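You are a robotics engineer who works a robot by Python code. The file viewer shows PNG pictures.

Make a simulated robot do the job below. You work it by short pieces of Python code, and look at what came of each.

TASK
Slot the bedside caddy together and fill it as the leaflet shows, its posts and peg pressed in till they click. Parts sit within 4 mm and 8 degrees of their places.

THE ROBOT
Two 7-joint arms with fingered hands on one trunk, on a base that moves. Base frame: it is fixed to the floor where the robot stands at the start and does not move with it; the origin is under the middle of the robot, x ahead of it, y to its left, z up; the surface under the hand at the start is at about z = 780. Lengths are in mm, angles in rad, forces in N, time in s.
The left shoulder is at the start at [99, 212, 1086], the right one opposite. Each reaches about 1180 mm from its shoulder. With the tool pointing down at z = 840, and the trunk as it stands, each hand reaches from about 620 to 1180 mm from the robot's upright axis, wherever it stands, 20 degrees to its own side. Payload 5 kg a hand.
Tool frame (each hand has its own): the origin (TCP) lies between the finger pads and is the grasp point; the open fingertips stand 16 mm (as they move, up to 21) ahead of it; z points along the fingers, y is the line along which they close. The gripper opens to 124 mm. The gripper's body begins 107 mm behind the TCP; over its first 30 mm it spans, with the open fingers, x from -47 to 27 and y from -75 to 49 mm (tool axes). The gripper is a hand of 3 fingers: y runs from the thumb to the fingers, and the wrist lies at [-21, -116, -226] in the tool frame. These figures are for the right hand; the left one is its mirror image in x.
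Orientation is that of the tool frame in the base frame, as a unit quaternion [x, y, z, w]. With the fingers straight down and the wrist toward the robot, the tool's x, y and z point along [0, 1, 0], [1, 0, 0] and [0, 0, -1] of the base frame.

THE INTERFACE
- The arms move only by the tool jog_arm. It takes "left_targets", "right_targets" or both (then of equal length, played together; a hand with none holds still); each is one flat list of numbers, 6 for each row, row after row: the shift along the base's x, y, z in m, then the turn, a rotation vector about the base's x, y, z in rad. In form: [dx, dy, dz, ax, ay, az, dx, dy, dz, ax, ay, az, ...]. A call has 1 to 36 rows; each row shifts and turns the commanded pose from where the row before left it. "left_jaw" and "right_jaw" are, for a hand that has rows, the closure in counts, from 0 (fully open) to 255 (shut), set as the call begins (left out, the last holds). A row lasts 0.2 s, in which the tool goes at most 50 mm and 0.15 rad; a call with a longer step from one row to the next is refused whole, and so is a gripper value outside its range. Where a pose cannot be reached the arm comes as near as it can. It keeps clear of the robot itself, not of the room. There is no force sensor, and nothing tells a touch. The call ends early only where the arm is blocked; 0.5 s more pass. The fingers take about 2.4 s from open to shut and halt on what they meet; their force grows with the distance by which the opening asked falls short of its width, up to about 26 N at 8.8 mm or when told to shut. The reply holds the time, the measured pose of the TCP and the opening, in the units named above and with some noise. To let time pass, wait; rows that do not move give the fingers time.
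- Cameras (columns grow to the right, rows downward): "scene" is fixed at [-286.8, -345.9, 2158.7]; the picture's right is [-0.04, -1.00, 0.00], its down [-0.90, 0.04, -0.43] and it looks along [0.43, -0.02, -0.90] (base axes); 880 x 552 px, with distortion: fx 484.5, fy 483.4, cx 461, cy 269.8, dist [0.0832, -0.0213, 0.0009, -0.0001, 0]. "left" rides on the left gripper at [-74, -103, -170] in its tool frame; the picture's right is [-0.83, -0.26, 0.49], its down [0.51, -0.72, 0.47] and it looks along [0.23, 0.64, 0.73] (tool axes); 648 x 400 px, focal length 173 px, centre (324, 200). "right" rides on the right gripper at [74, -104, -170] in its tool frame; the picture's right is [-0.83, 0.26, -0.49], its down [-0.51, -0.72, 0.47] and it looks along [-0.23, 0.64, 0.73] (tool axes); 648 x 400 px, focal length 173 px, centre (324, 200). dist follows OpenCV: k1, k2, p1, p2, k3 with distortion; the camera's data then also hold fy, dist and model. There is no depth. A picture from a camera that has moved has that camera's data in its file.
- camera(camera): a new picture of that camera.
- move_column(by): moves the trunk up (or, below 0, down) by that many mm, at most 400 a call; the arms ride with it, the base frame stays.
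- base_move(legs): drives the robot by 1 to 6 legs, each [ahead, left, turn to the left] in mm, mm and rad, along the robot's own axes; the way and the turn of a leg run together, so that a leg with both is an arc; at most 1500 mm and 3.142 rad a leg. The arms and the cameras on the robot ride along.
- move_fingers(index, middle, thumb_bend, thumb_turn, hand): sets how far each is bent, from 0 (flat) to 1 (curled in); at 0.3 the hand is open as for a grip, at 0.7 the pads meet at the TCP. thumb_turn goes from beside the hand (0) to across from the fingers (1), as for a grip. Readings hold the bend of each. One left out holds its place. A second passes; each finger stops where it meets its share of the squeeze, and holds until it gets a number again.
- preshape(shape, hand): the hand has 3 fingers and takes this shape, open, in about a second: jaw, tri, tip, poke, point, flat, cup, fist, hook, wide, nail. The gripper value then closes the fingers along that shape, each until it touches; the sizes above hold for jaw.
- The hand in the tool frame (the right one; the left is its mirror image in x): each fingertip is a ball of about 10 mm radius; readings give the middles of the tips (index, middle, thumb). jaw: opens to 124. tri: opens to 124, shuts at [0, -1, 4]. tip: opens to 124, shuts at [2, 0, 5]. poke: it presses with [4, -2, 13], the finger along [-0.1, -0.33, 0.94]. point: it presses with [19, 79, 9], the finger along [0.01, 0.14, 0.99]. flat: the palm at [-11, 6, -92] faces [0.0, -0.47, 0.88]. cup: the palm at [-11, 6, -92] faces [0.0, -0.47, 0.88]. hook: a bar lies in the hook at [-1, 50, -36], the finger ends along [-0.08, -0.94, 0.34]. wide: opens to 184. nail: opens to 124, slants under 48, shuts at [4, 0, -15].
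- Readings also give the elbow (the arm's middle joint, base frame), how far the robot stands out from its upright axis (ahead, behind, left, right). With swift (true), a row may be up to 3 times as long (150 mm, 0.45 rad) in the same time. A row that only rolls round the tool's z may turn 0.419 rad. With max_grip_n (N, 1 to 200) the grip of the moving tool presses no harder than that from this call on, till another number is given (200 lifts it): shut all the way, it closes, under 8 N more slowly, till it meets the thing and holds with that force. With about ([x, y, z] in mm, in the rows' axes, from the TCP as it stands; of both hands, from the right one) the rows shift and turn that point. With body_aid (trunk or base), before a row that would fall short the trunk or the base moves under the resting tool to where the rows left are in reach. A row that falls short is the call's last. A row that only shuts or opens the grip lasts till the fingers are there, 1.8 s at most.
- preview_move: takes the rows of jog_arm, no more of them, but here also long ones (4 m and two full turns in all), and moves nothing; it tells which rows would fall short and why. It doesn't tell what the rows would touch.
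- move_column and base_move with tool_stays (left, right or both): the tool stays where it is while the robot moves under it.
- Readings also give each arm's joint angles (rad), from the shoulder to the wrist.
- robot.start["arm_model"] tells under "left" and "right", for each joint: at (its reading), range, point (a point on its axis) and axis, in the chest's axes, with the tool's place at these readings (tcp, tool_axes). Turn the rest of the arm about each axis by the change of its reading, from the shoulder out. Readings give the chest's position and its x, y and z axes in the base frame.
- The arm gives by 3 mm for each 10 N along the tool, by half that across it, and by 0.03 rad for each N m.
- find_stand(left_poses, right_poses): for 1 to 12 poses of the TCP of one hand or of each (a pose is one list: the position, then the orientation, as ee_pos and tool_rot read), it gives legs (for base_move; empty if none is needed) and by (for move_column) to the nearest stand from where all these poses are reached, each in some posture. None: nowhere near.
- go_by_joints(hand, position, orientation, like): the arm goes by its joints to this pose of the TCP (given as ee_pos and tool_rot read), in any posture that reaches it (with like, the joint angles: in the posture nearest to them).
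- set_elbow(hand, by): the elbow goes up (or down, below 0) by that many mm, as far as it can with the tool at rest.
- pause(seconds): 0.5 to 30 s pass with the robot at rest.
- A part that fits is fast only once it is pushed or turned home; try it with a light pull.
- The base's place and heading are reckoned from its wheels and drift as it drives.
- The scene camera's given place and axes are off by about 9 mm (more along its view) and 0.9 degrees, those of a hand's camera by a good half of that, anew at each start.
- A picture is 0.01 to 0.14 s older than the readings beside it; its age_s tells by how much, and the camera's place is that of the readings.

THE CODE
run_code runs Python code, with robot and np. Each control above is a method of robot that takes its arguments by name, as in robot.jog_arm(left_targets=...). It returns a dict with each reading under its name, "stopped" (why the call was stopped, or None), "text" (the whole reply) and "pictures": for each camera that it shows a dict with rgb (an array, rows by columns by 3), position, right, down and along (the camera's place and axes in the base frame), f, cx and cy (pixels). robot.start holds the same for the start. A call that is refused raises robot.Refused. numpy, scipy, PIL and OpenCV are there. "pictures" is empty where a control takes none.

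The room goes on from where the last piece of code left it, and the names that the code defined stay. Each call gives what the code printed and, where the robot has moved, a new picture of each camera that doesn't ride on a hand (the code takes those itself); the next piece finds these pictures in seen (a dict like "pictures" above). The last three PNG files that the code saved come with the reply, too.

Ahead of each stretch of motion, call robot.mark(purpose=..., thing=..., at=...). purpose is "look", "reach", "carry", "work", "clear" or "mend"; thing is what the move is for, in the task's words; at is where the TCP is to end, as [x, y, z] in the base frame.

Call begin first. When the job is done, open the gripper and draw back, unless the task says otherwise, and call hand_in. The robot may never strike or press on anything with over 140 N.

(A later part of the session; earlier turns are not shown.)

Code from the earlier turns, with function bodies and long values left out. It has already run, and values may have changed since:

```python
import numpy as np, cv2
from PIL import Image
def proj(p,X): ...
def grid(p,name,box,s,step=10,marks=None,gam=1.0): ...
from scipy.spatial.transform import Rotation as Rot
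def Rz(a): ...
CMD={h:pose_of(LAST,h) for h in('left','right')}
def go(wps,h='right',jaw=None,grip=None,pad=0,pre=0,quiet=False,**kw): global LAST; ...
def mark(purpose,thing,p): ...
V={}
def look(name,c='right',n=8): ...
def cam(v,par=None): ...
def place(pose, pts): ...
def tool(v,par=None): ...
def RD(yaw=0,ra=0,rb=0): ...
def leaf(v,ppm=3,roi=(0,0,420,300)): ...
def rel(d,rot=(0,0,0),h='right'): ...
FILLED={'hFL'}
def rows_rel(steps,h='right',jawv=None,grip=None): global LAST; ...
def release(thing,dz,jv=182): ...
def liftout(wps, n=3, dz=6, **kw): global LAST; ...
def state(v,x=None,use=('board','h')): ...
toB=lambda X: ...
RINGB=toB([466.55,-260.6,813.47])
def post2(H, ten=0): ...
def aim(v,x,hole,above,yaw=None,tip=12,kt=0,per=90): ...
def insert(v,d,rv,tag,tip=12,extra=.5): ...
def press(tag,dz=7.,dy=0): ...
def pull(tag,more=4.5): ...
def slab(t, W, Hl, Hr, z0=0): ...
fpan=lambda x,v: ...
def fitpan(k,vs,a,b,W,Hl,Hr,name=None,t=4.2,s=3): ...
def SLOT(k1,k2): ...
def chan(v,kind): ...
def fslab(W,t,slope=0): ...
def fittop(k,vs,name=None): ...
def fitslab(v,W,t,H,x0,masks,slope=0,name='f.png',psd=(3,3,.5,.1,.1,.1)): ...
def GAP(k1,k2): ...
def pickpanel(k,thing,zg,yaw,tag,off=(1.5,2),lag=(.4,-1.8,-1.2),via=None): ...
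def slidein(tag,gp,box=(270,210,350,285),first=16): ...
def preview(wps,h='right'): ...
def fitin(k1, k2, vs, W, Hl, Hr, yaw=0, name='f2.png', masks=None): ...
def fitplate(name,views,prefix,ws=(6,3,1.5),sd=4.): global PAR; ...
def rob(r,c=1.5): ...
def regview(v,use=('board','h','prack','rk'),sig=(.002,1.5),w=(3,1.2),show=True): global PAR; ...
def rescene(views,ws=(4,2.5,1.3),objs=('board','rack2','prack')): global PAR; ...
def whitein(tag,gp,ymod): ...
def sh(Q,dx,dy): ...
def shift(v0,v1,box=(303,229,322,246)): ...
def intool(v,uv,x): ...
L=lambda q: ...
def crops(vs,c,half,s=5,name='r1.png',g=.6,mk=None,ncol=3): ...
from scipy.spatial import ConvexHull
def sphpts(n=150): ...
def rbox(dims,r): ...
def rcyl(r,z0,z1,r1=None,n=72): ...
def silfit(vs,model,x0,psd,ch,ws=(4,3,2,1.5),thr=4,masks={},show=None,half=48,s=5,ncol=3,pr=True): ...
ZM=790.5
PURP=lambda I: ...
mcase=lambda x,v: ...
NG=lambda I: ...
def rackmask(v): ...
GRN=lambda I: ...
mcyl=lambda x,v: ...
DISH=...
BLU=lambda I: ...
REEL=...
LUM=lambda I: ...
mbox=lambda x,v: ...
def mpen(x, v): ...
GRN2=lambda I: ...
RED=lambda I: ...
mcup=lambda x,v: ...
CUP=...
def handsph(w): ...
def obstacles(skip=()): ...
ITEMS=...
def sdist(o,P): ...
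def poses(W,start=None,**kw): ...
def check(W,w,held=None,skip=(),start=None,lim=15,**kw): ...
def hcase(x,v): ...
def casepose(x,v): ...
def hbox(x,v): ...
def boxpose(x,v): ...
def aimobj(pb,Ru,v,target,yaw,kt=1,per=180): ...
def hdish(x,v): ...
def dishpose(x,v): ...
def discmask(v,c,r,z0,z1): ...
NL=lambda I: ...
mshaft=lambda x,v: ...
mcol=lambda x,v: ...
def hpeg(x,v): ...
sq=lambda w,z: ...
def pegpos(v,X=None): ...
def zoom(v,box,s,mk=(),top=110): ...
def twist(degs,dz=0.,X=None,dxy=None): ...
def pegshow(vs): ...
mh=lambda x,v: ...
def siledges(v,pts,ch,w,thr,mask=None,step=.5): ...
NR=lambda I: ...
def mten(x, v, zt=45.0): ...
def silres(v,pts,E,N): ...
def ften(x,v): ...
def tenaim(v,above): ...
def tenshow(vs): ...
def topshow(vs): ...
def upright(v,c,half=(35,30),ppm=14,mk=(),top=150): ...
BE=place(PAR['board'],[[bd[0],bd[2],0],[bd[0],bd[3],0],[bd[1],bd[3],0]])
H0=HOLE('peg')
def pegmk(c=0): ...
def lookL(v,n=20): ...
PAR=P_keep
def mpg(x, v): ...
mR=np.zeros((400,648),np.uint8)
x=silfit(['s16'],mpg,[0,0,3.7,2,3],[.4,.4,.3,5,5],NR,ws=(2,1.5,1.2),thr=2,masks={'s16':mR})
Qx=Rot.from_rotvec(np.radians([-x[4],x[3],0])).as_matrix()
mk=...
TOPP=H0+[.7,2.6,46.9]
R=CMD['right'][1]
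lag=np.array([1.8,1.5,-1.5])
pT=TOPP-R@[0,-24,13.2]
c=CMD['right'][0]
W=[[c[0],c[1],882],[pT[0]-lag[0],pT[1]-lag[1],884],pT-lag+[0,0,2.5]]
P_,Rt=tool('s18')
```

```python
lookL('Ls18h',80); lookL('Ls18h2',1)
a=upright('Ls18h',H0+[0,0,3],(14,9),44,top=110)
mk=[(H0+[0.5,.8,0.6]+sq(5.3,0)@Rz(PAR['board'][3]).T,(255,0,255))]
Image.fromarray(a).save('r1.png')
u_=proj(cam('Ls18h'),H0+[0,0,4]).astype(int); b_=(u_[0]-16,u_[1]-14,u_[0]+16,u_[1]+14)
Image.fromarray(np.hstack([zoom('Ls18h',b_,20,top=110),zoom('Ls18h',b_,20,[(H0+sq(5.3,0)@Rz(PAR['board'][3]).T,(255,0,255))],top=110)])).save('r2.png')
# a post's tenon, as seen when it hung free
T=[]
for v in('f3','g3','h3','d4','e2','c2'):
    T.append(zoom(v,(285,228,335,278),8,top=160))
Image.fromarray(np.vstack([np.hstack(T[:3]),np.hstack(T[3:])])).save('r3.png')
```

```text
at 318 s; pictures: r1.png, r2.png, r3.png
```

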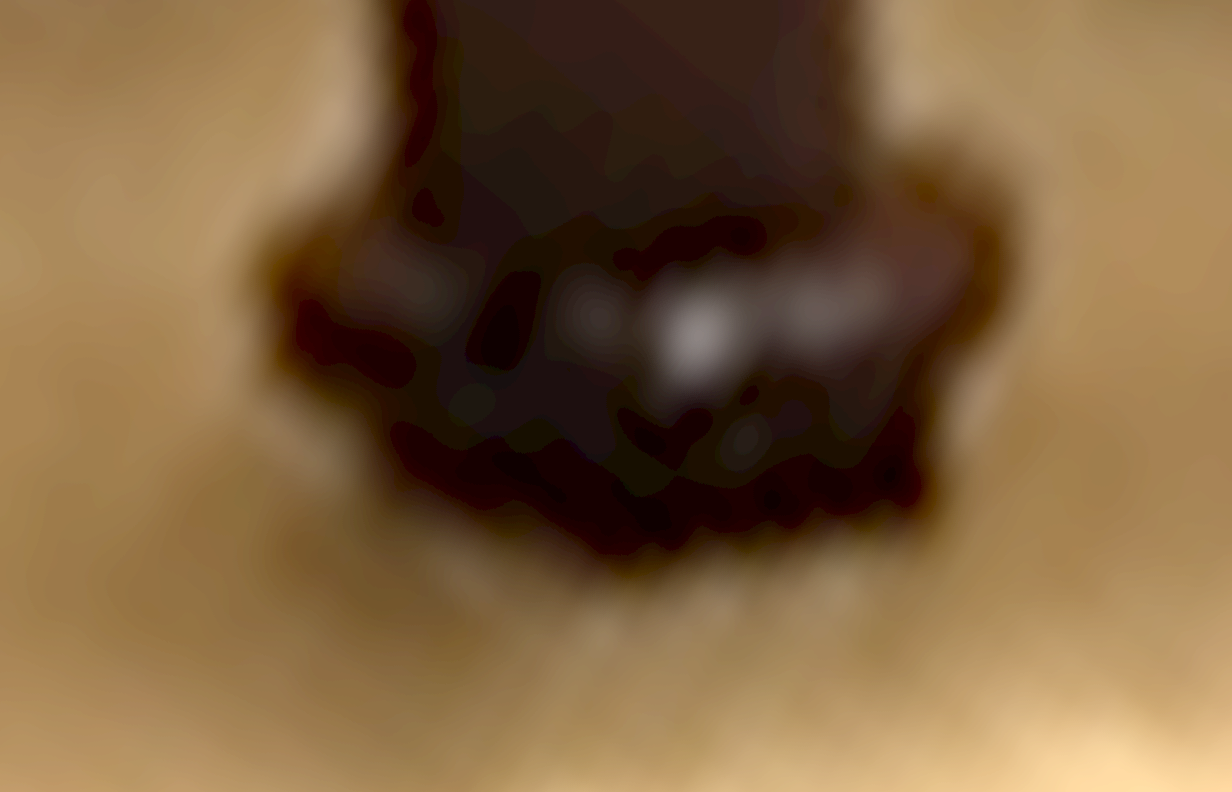

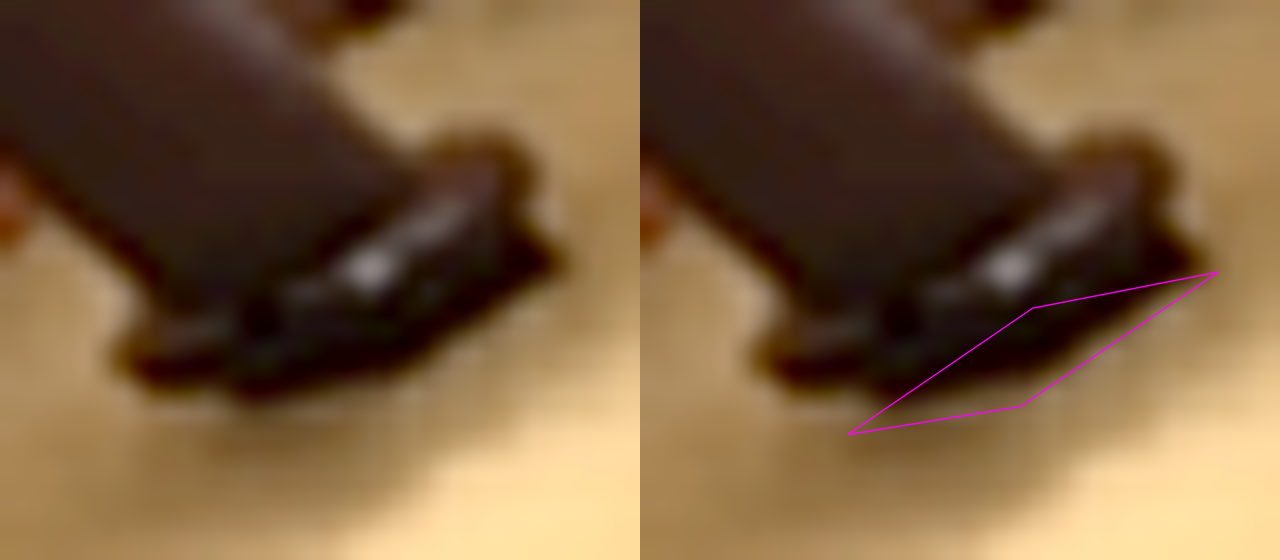

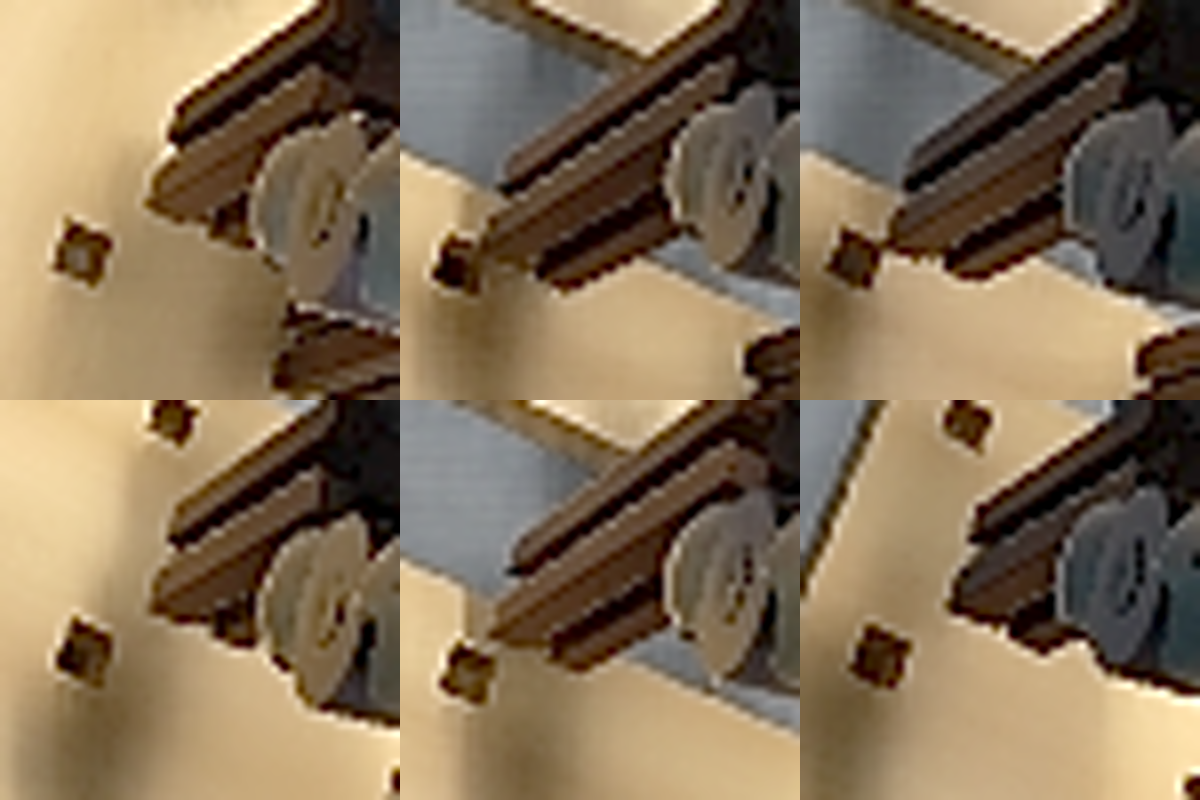

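```python
mark('mend','peg',CMD['right'][0]+[0,-3,0])
R=CMD['right'][1].copy(); Xc=np.array([-.5,-23.5,13.2]); st=[]
for a,e in zip([-2,-4,-4,-3],[(-.1,-.7,1.5),(-.1,-.9,1),(0,-.9,0),(0,-.5,0)]):
    R2=Rz(np.radians(a))@R; d=R@Xc-R2@Xc+e; st.append([*d,0,0,a]); R=R2
rows_rel(st+[[0,0,0]]); lookL('Ls19',40); look('s19',n=20); regview('s19',use=('board','h','rk','prack')); P_,Rt=tool('s19'); print(P_,P_-CMD['right'][0],P_+Rt@[0,-24,13.2]-H0)
Image.fromarray(np.hstack([upright(v,H0+[0,0,30],(24,38),12) for v in('Ls18h','Ls19')])).save('r1.png')
Image.fromarray(np.hstack([upright(v,H0+[0,0,3],(14,9),24,top=110) for v in('Ls18h','Ls19')])).save('r2.png')
```

```text
t=318.6 stop=None pos [437.3   2.2 867.6] dev [-0.5 -1.9  1.8] rot dev [-0.27, 0.32, 0.28] open 28.3 tips [[9.0, 22.9, 5.3], [-14.8, 23.7, 5.2], [0.8, -25.1, 3.8]]
s19 view corr [0.02, -0.07, 0.02] [1.83, 3.48, -0.84] n 111 res 0.11
[439.8   5.6 867.8] [1.9 1.5 2. ] [-0.4  0.1 41.2]
at 319 s; pictures: scene, r1.png, r2.png
```

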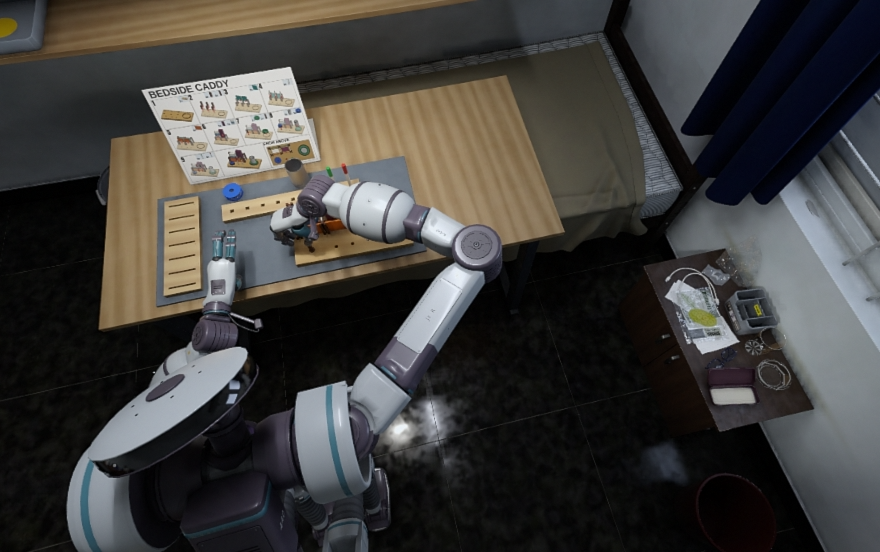

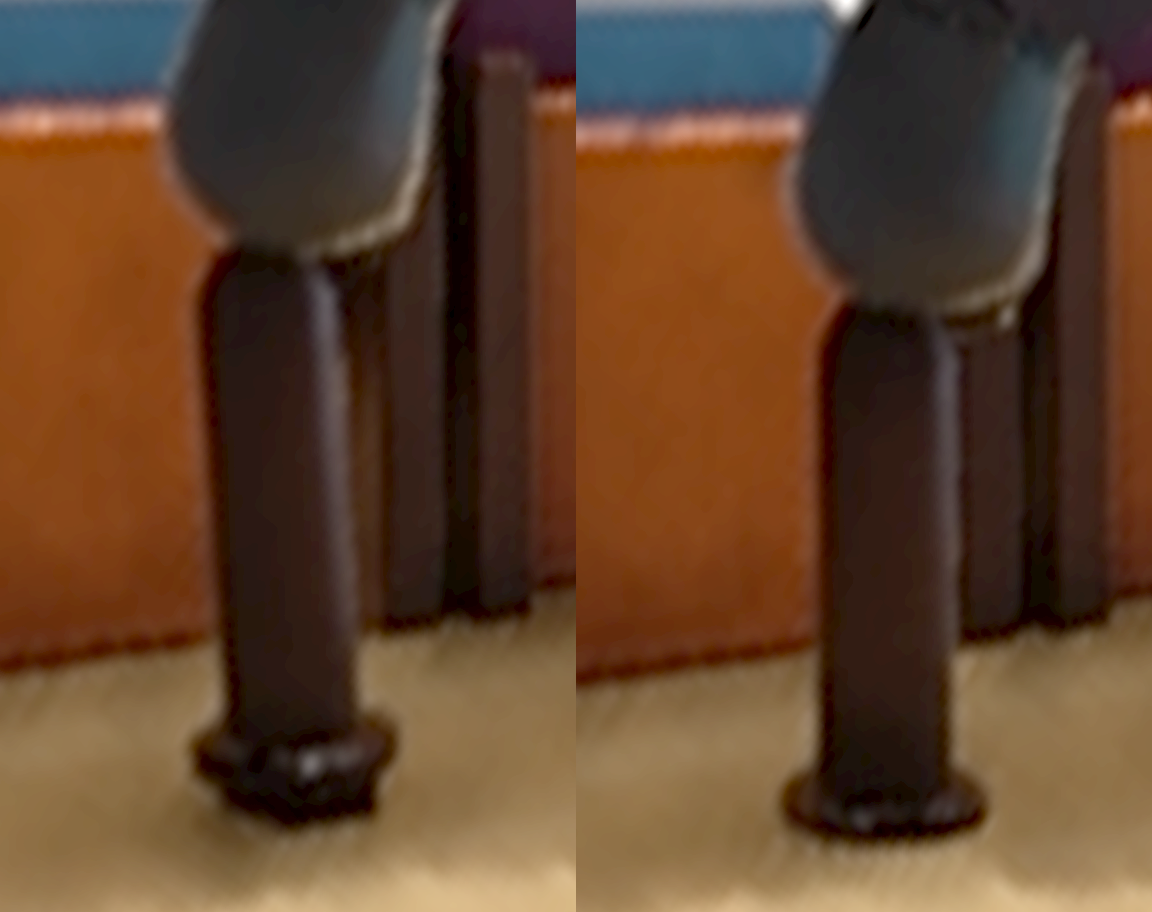

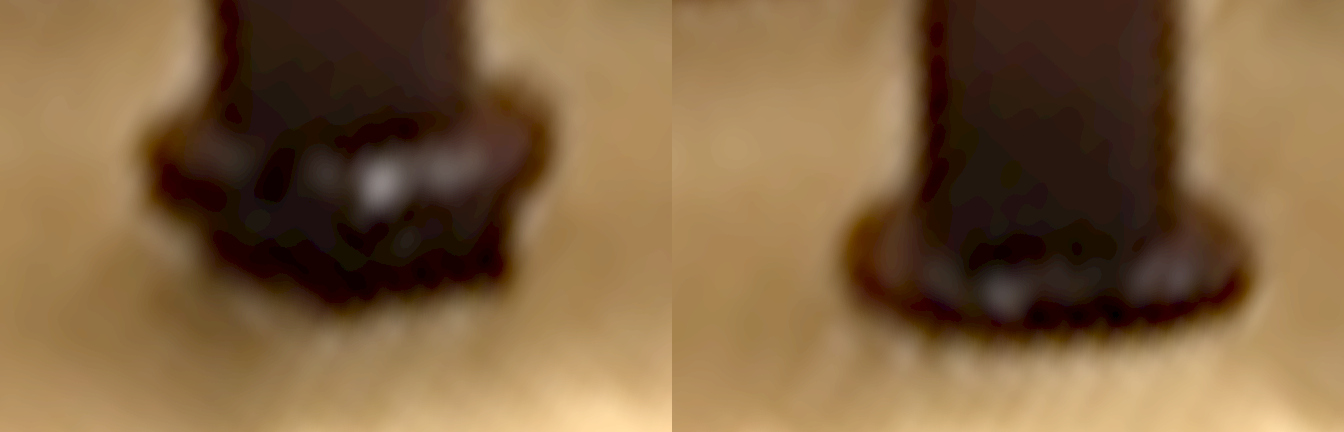

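```python
mark('work','peg',CMD['right'][0]+[0,0,-3]); rows_rel([[0,0,-1.7],[0,0,-1.7],[0,0,0]]); look('s20',n=10); regview('s20',use=('board','h','rk','prack')); print(tool('s20')[0]-CMD['right'][0])
R=RD(80); lag=np.array([1.9,1.4,-1.5]); pG=H0-R@[-3.6,1.8,38.]; c=CMD['right'][0]
W=[[c[0],c[1],880],([pG[0]-lag[0],pG[1]-lag[1],881],R),pG-lag]
mark('reach','peg',pG)
r=go(W,vmax=20,acc=9,vend=5,blend=7,pad=1); lookL('Ls21'); look('s21',n=20); regview('s21',use=('board','h','rk','prack')); P_,Rt=tool('s21'); print(P_-pG,P_-CMD['right'][0])
Image.fromarray(np.hstack([upright(v,H0+[0,0,30],(28,38),10) for v in('Ls19','Ls21')])).save('r1.png')
grid(V['s21'],'r2.png',(300,210,355,270),11,marks=[proj(cam('s21'),H0+rcyl(8.5,0,0)[:73]),proj(cam('s21'),H0+rcyl(4.3,43,43)[:73])],gam=.45)
```

```text
t=319.3 stop=None pos [438.9   2.4 867.9] dev [ 1.1 -1.6  5.5] rot dev [-0.36, -0.01, 0.17] open 28.3 tips [[9.0, 22.9, 5.3], [-14.8, 23.7, 5.2], [-0.3, -24.5, 3.0]]
s20 view corr [0.05, -0.1, -0.03] [1.7, 3.08, -0.74] n 105 res 0.1
[2.5 1.6 4.8]
t=321.2 stop=None pos [427.5 -22.1 850.7] dev [ 1.6 -2.5 -2.3] rot dev [0.18, 0.32, -0.12] open 28.0 tips [[9.0, 22.9, 5.3], [-14.8, 23.7, 5.2], [-0.3, -24.5, 3.0]]
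s21 view corr [-0.03, -0.06, -0.04] [1.75, 4.56, 0.3] n 100 res 0.11
[ 0.4 -0.3 -0.6] [ 2.3  1.1 -2.1]
at 321 s; pictures: scene, r1.png, r2.png
```

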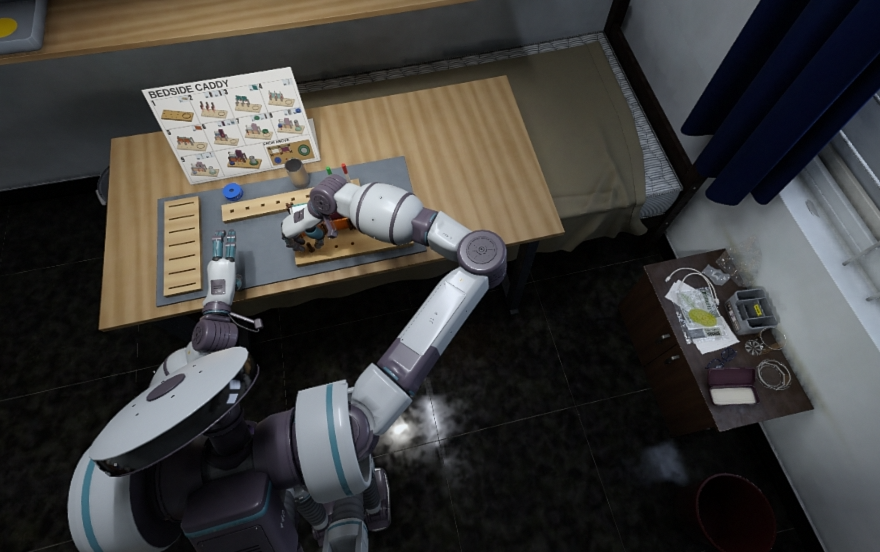

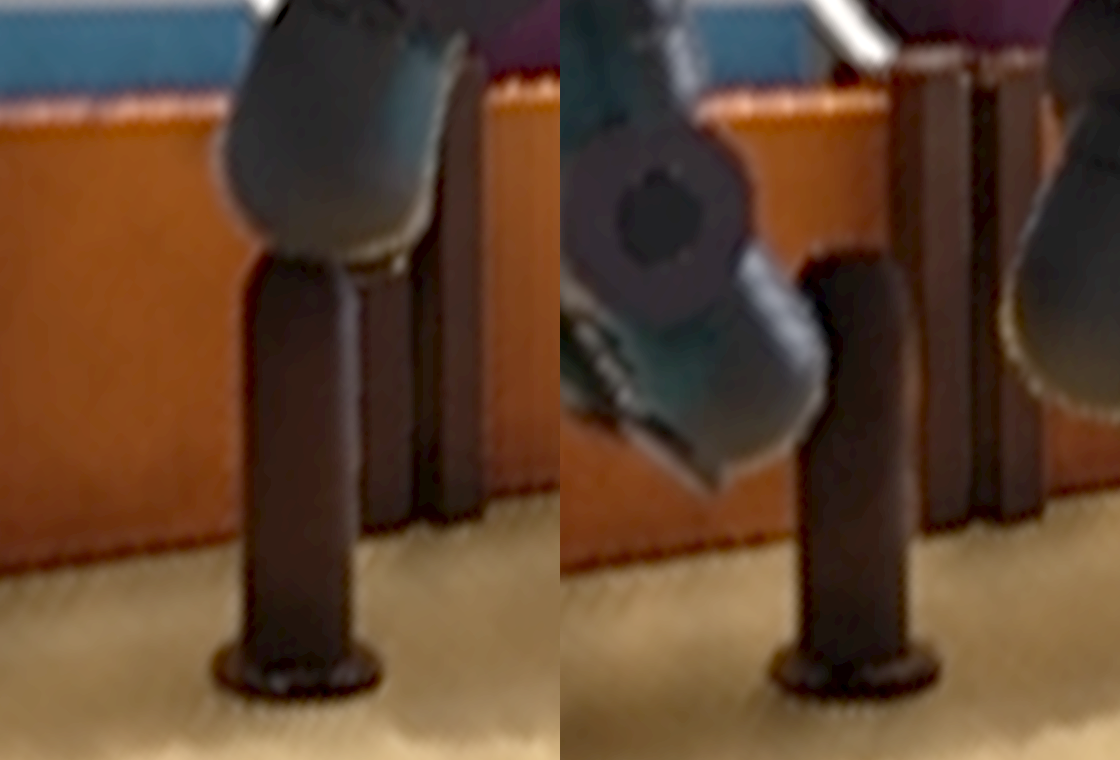

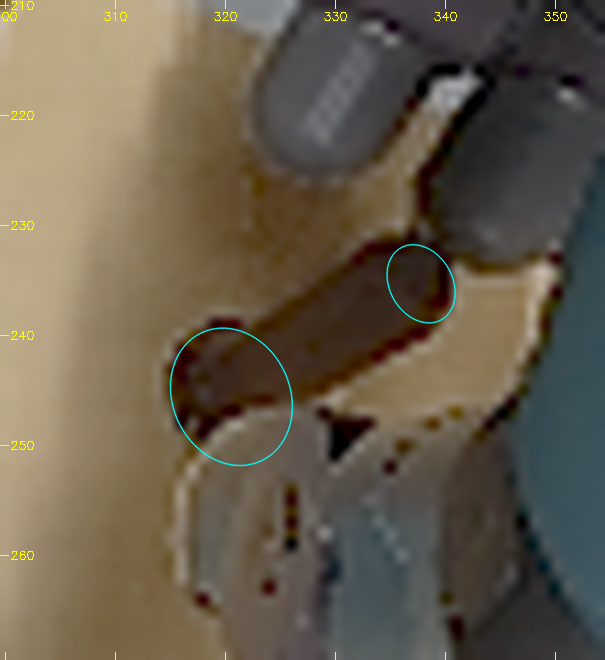

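```python
mark('work','peg',CMD['right'][0]+[0,0,4])
rows_rel([[0,0,0]]*4,jawv=255,grip=7); lookL('Ls22')
rows_rel([[0,0,1.4]]*3+[[0,0,0]]); lookL('Ls23'); look('s23',n=20); regview('s23',use=('board','h','rk','prack')); P_,Rt=tool('s23'); print(P_,P_-CMD['right'][0])
Image.fromarray(np.hstack([upright(v,H0+[0,0,20],(28,45),9,[(np.linspace(BE[0],BE[1],30),(0,255,255))]) for v in('Ls21','Ls22','Ls23')])).save('r1.png')
```

```text
t=323.4 stop=None pos [427.4 -22.3 850.3] dev [ 1.5 -2.7 -2.7] rot dev [0.18, 0.32, -0.12] open 3.1 tips [[9.7, 7.3, 3.9], [-16.1, 11.4, 5.8], [-0.1, -11.1, 3.2]]
t=324.7 stop=None pos [426.6 -22.  854.4] dev [ 0.6 -2.4 -2.8] rot dev [0.06, 0.34, -0.12] open 2.3 tips [[7.8, 6.3, 3.7], [-16.1, 11.4, 5.8], [-0.3, -11.0, 2.0]]
s23 view corr [0.05, -0.14, -0.15] [2.15, 4.04, 0.92] n 101 res 0.09
[427.6 -17.4 854.5] [ 1.7  2.1 -2.7]
at 325 s; pictures: scene, r1.png
```

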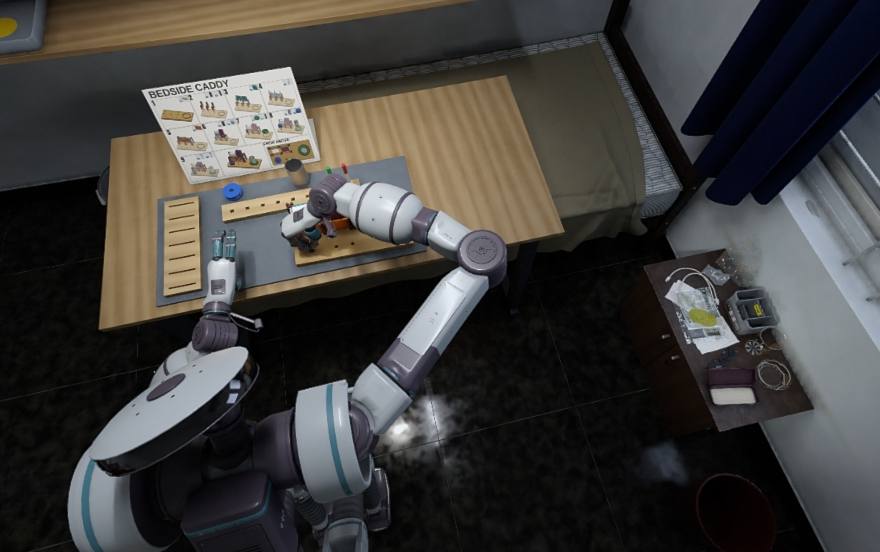

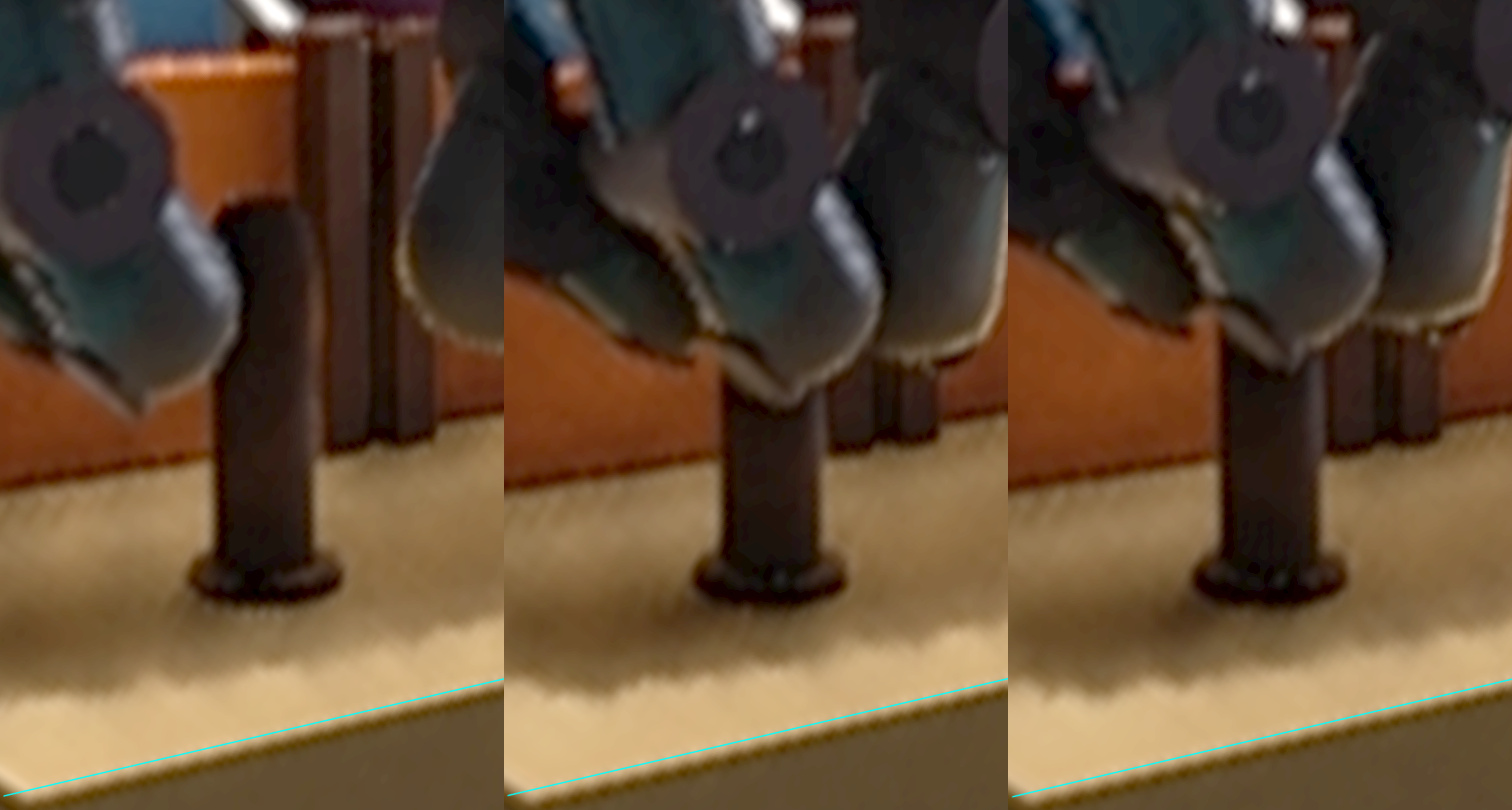

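```python
release('peg',0,195); FILLED.add('hpeg'); ITEMS['peg']=('cyl',H0[:2],5.5,813,857)
crops(['k4','r1','r2'],[DISH[0],DISH[1],808],40,s=6,name='r1.png',mk=[np.array([DISH[0],DISH[1]+.7,813.9])+rcyl(29.5,0,0)[:73],np.array([DISH[0],DISH[1]+.7,799])+rcyl(29.5,0,0)[:73]])
crops(['q1','q2','d1','h1','a2','g1'],[REEL[0],REEL[1],811],9,s=24,name='r2.png',mk=[np.array([REEL[0],REEL[1],811])+rcyl(6.5,0,0)[:73]])
Image.fromarray(np.hstack([leaf('p4',5,(300,100,420,200)),leaf('c1',5,(300,100,420,200))])).save('r3.png')
```

```text
t=326.6 stop=None pos [425.6 -20.9 854.9] dev [-0.3 -1.3 -2.3] rot dev [0.18, 0.32, -0.12] open 26.8 tips [[8.7, 24.0, 5.5], [-15.0, 24.5, 5.0], [0.0, -24.6, 4.2]]
at 327 s; pictures: scene, r1.png, r2.png, r3.png
```

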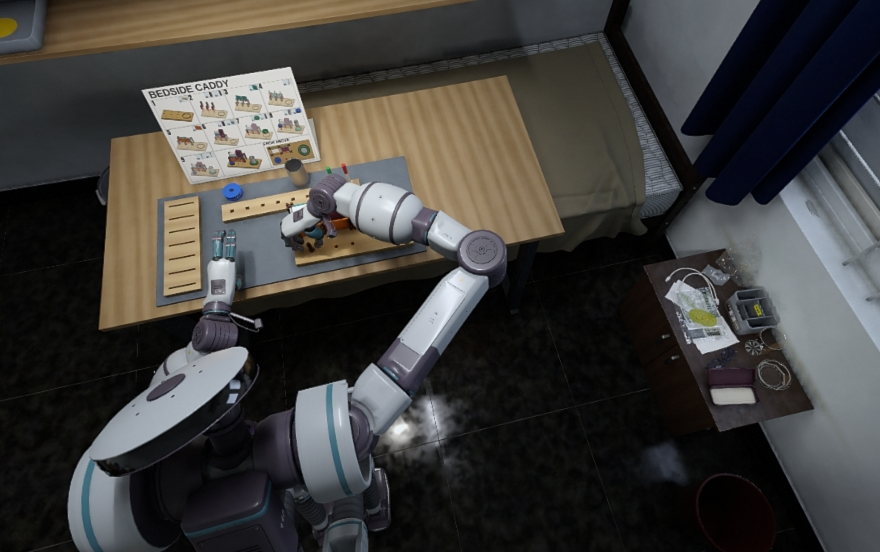

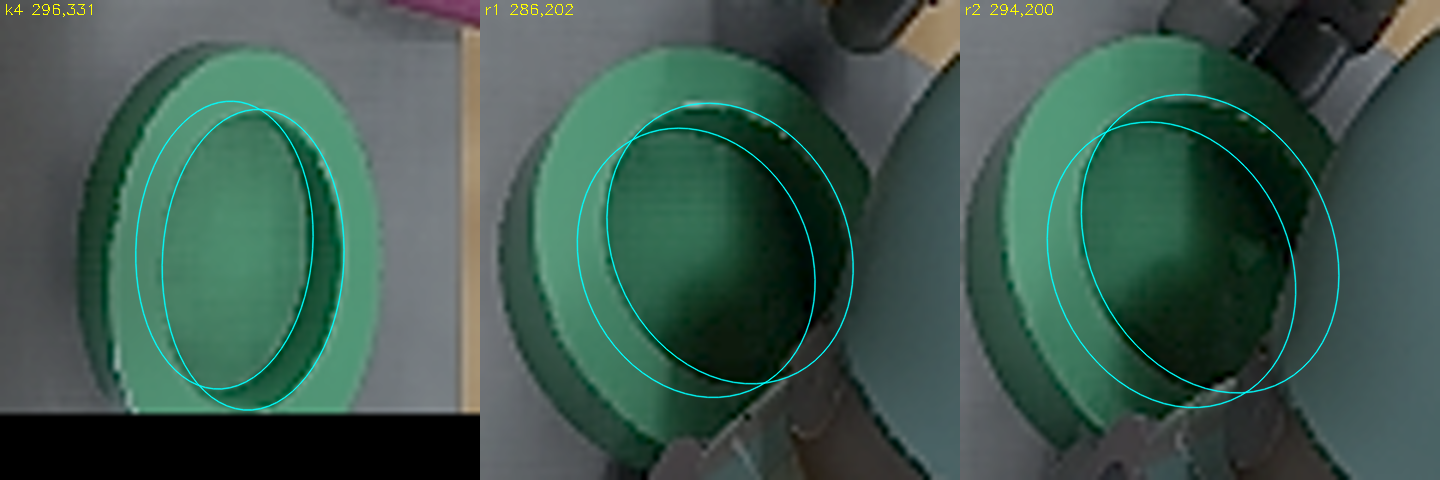

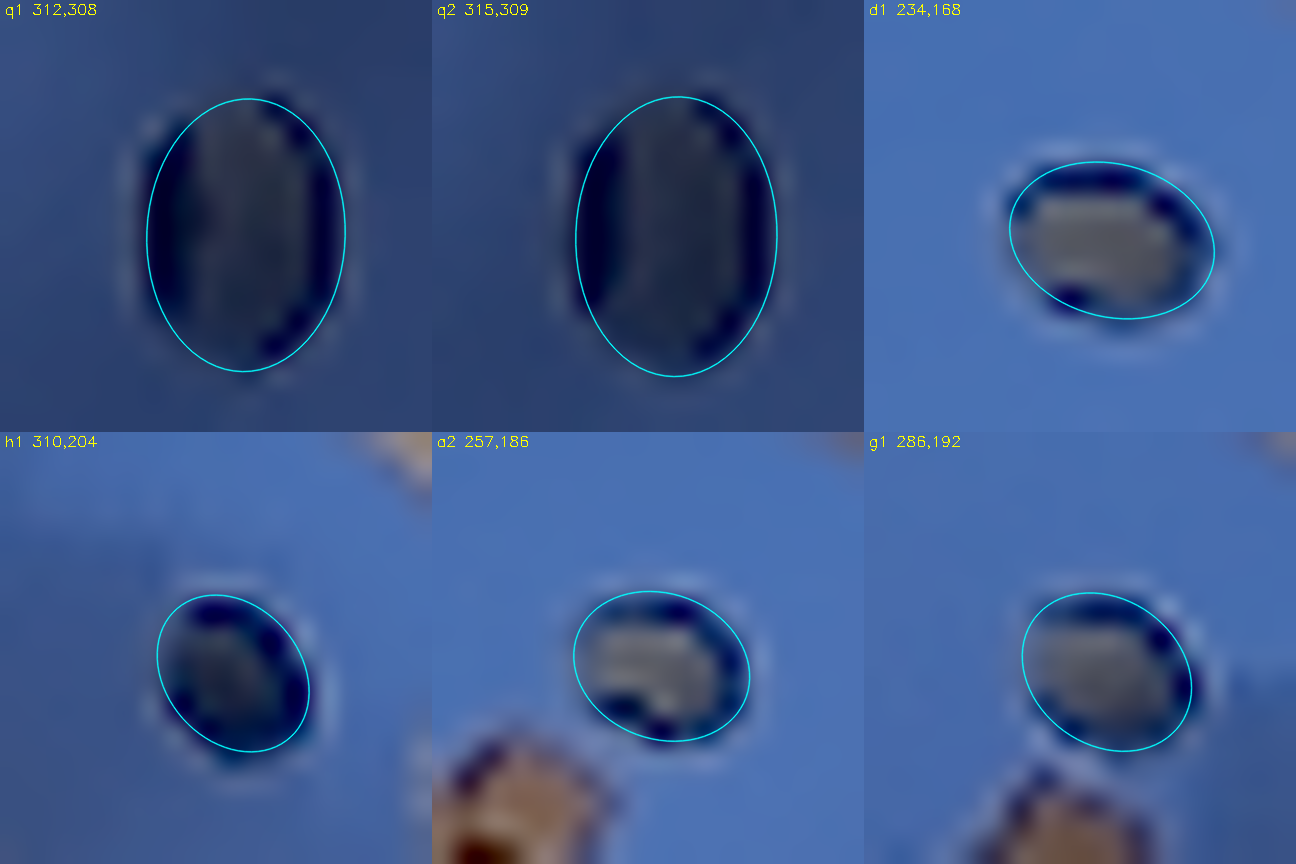

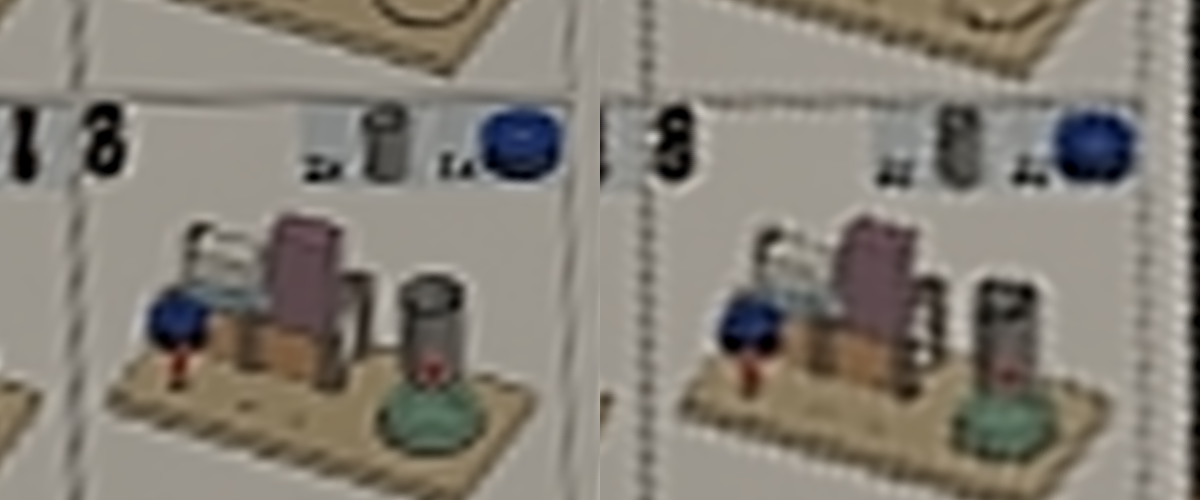

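```python
gU=np.array([CUP[0]+1.2,CUP[1]+2.5,868.]); lag=np.array([.3,-1.3,-1.8]); c=CMD['right'][0]
W=[c+[0,0,50],([465,15,1000],RD(62)),([665,-10,990],RD(0)),gU-lag+[0,0,62],gU-lag+[0,0,24]]
e,_=check(W+[gU],80,blend=30,vend=8,lim=25)
mark('reach','steel cup',gU)
r=go(W,jaw=88,grip=10,blend=30,vend=8,pad=1); state('t1',use=('rk','rack2','prack','mat')); print(gU-tool('t1')[0])
p=cam('t1'); cc_=np.array([CUP[0],CUP[1],0])
grid(V['t1'],'r1.png',(270,180,390,310),7,marks=[proj(p,cc_+rcyl(28,880,880)[:73]),proj(p,cc_+rcyl(25.2,880,880)[:73]),proj(p,cc_+rcyl(28,ZM,ZM)[:73])],gam=.55)
```

```text
19 rows {('hand', 'FL'): (14.1, 0.0, 7), ('hand', 'cup'): (9.9, 18.8, 12)}
t=330.9 stop=None pos [708.1 -14.1 892. ] dev [-1.2 -3.4 -1.8] rot dev [-0.09, -0.07, 0.27] open 84.1 tips [[8.7, 49.6, 5.2], [-15.3, 50.2, 5.4], [0.7, -52.3, 4.0]]
t1 view corr [0.03, 0.14, 0.04] [1.25, 0.86, -0.22] n 352 res 0.17
t1 tool [708.74, -12.34, 890.98] lag [-0.54, -1.64, -2.82] rot [-0.2  0.1  0.1] part [704.99, -12.97, 841.91]
[  0.8   0.3 -23. ]
at 331 s; pictures: scene, r1.png
```

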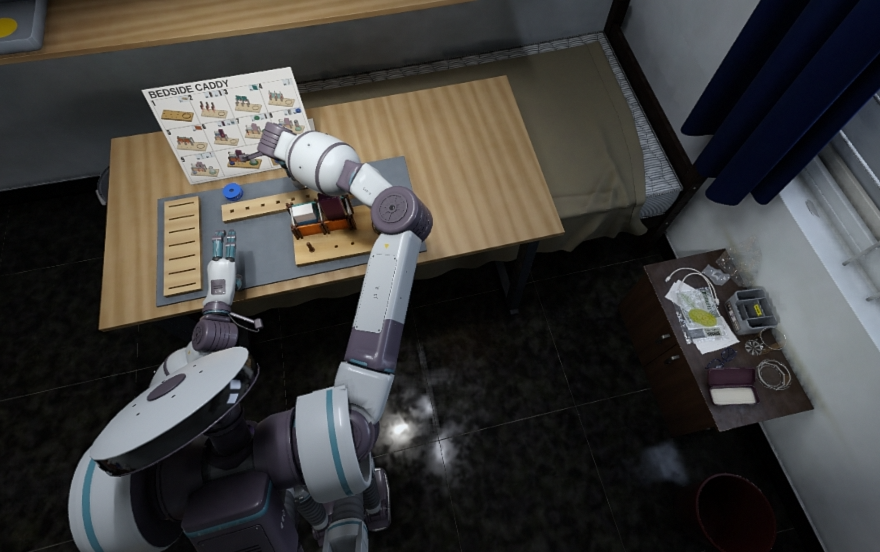

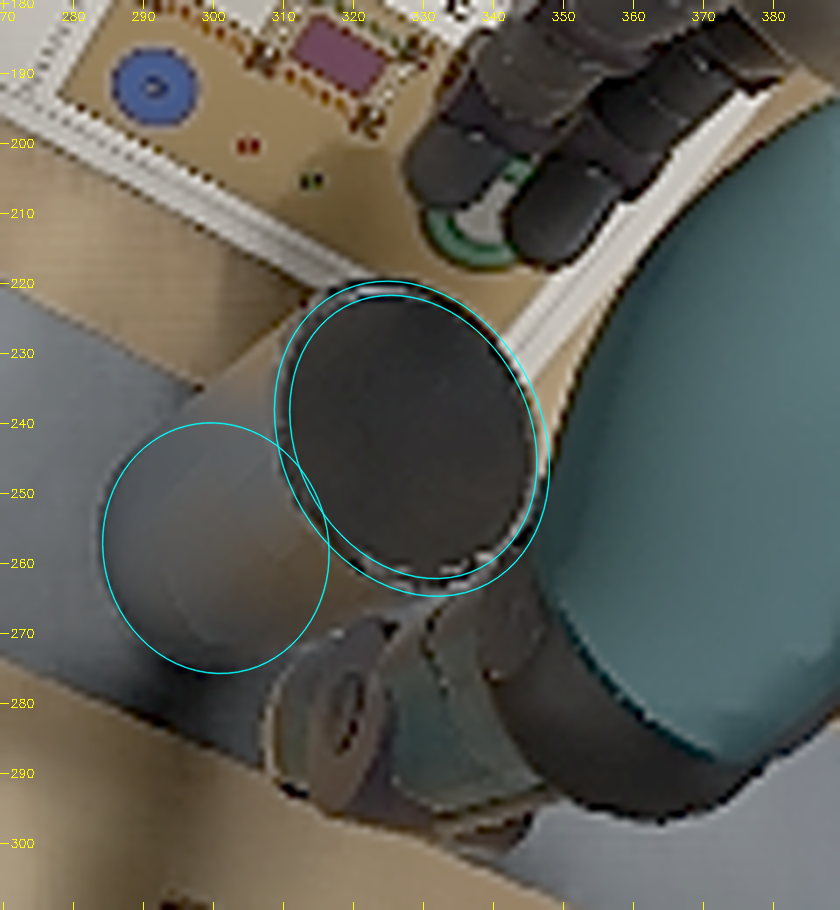

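```python
r=go([rel([.6,.2,-23.3])],vmax=11,acc=6)
rows_rel([[0,0,0]]*5,jawv=255,grip=10); state('t2',use=('rk','rack2','prack','mat')); print(gU-tool('t2')[0])
p=cam('t2')
grid(V['t2'],'r1.png',(270,180,390,310),7,marks=[proj(p,cc_+rcyl(28,880,880)[:73]),proj(p,cc_+rcyl(25.2,880,880)[:73]),proj(p,cc_+rcyl(28,ZM,ZM)[:73])],gam=.55)
```

```text
t=332.0 stop=None pos [709.9 -14.1 869.2] dev [ 0.1 -3.6 -1.3] rot dev [-0.09, -0.07, 0.27] open 84.1 tips [[8.7, 49.6, 5.2], [-15.3, 50.2, 5.4], [0.7, -52.3, 4.0]]
t=335.0 stop=None pos [710.  -14.  869.4] dev [ 0.1 -3.5 -1.1] rot dev [-0.09, -0.07, 0.27] open 44.7 tips [[9.0, 28.4, 5.0], [-15.3, 27.9, 5.4], [0.0, -40.8, 4.1]]
t2 view corr [0.06, 0.18, 0.06] [1.39, 0.11, -0.14] n 358 res 0.17
t2 tool [710.53, -12.9, 867.86] lag [0.65, -2.4, -2.64] rot [-0.2  0.1  0.1] part [706.77, -13.53, 818.79]
[-0.9  0.9  0.1]
at 335 s; pictures: scene, r1.png
```

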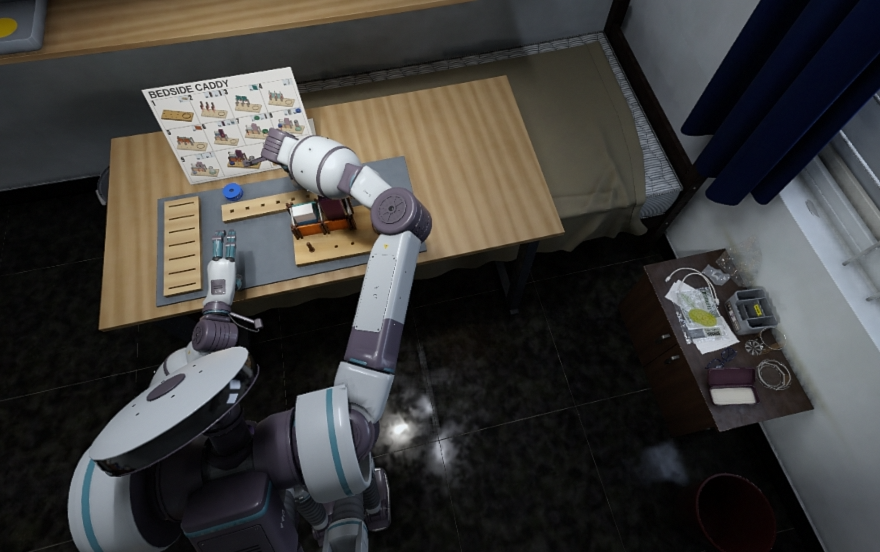

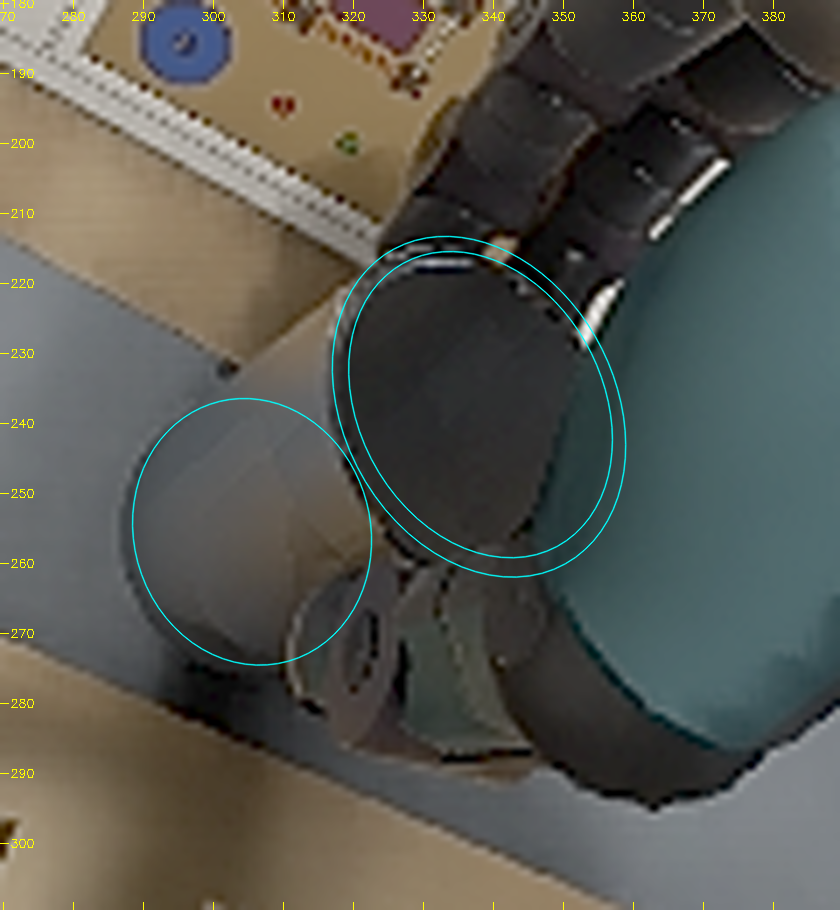

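```python
P_,Rt=tool('t2'); XU0=Rt.T@(np.array([CUP[0]-2.8,CUP[1]+1,ZM])-P_); RU0=Rt.T; print(XU0)
HU=np.array([[*(XU0+[18*np.cos(a),18*np.sin(a),-z]),10] for a in np.arange(8)*np.pi/4 for z in(10,30,50,70)]); c=CMD['right'][0]; lag=np.array([.4,-.3,-1.8])
DW=np.array([468.4,-257.3,836.9]); pU=DW-RD(0)@XU0
W=[[c[0],c[1]-3,930],[680,-110,1030],[570,-225,1025],pU-lag+[2,-2,45],pU-lag+[0,0,10]]
e,_=check(W,50,held=HU,skip=('cup',),blend=35,vend=8,lim=30)
mark('carry','steel cup',pU-[0,0,16])
liftout(W,blend=35,vend=8); look('t3',n=20); look('Lt3','left',20)
rescene(['t3','t1','s23'],objs=('board',))
def hcup(x,v):
    P_,Rt=tool(v); Q=Rot.from_rotvec(np.radians([x[2],x[3],0])).as_matrix()
    return ((rcyl(27.9,0,89.3)@RU0.T+XU0)@Q.T+[x[0],x[1],0])@Rt.T+P_
p=cam('t3'); U=proj(p,hcup(np.zeros(4),'t3')); Hh=U[ConvexHull(U).vertices]; RINGW=place(PAR['board'],RINGB); print(RINGW)
grid(V['t3'],'r1.png',(260,190,380,310),8,marks=[np.r_[Hh,Hh[:1]],proj(p,DW+rcyl(29.5,0,0)[:73]),proj(p,DW+rcyl(42.7,0,0)[:73])],gam=.55)
PAR['n_Lt3']=PAR['n_Ls15'].copy(); Image.fromarray(upright('Lt3',DW+[0,0,30],(90,75),6)).save('r2.png')
```

```text
[-0.4 -4.8 77.4]
16 rows {('held', 'rack'): (13.6, 0.2, 24), ('held', 'mat'): (5.4, 0.0, 0), ('held', 'table'): (13.9, 0.0, 0), ('held', 'green'): (18.4, 6.0, 24), ('held', 'red'): (19.4, 7.8, 8), ('held', 'dish'): (11.7, 15.8, 0)}
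t=339.3 stop=None pos [ 472.6 -259.1  923.7] dev [-0.2 -2.5 -2.4] rot dev [0.03, 0.32, 0.11] open 44.4 tips [[7.7, 28.0, 5.0], [-15.3, 27.9, 5.4], [0.0, -40.8, 4.1]]
board [513.4127, -70.0325, 813.4643, -0.0344] moved [-0.24, -0.415, -0.001, -0.0]
t3 [-0.05, -0.04, 0.03] [ 1.1  1.7 -0.7] 318 0.09
t1 [0.04, 0.1, 0.04] [ 1.1  0.8 -0.2] 367 0.16
s23 [0.02, -0.12, -0.13] [1.7 2.6 2. ] 105 0.1
[ 468.1 -258.3  813.5]
at 339 s; pictures: scene, r1.png, r2.png
```

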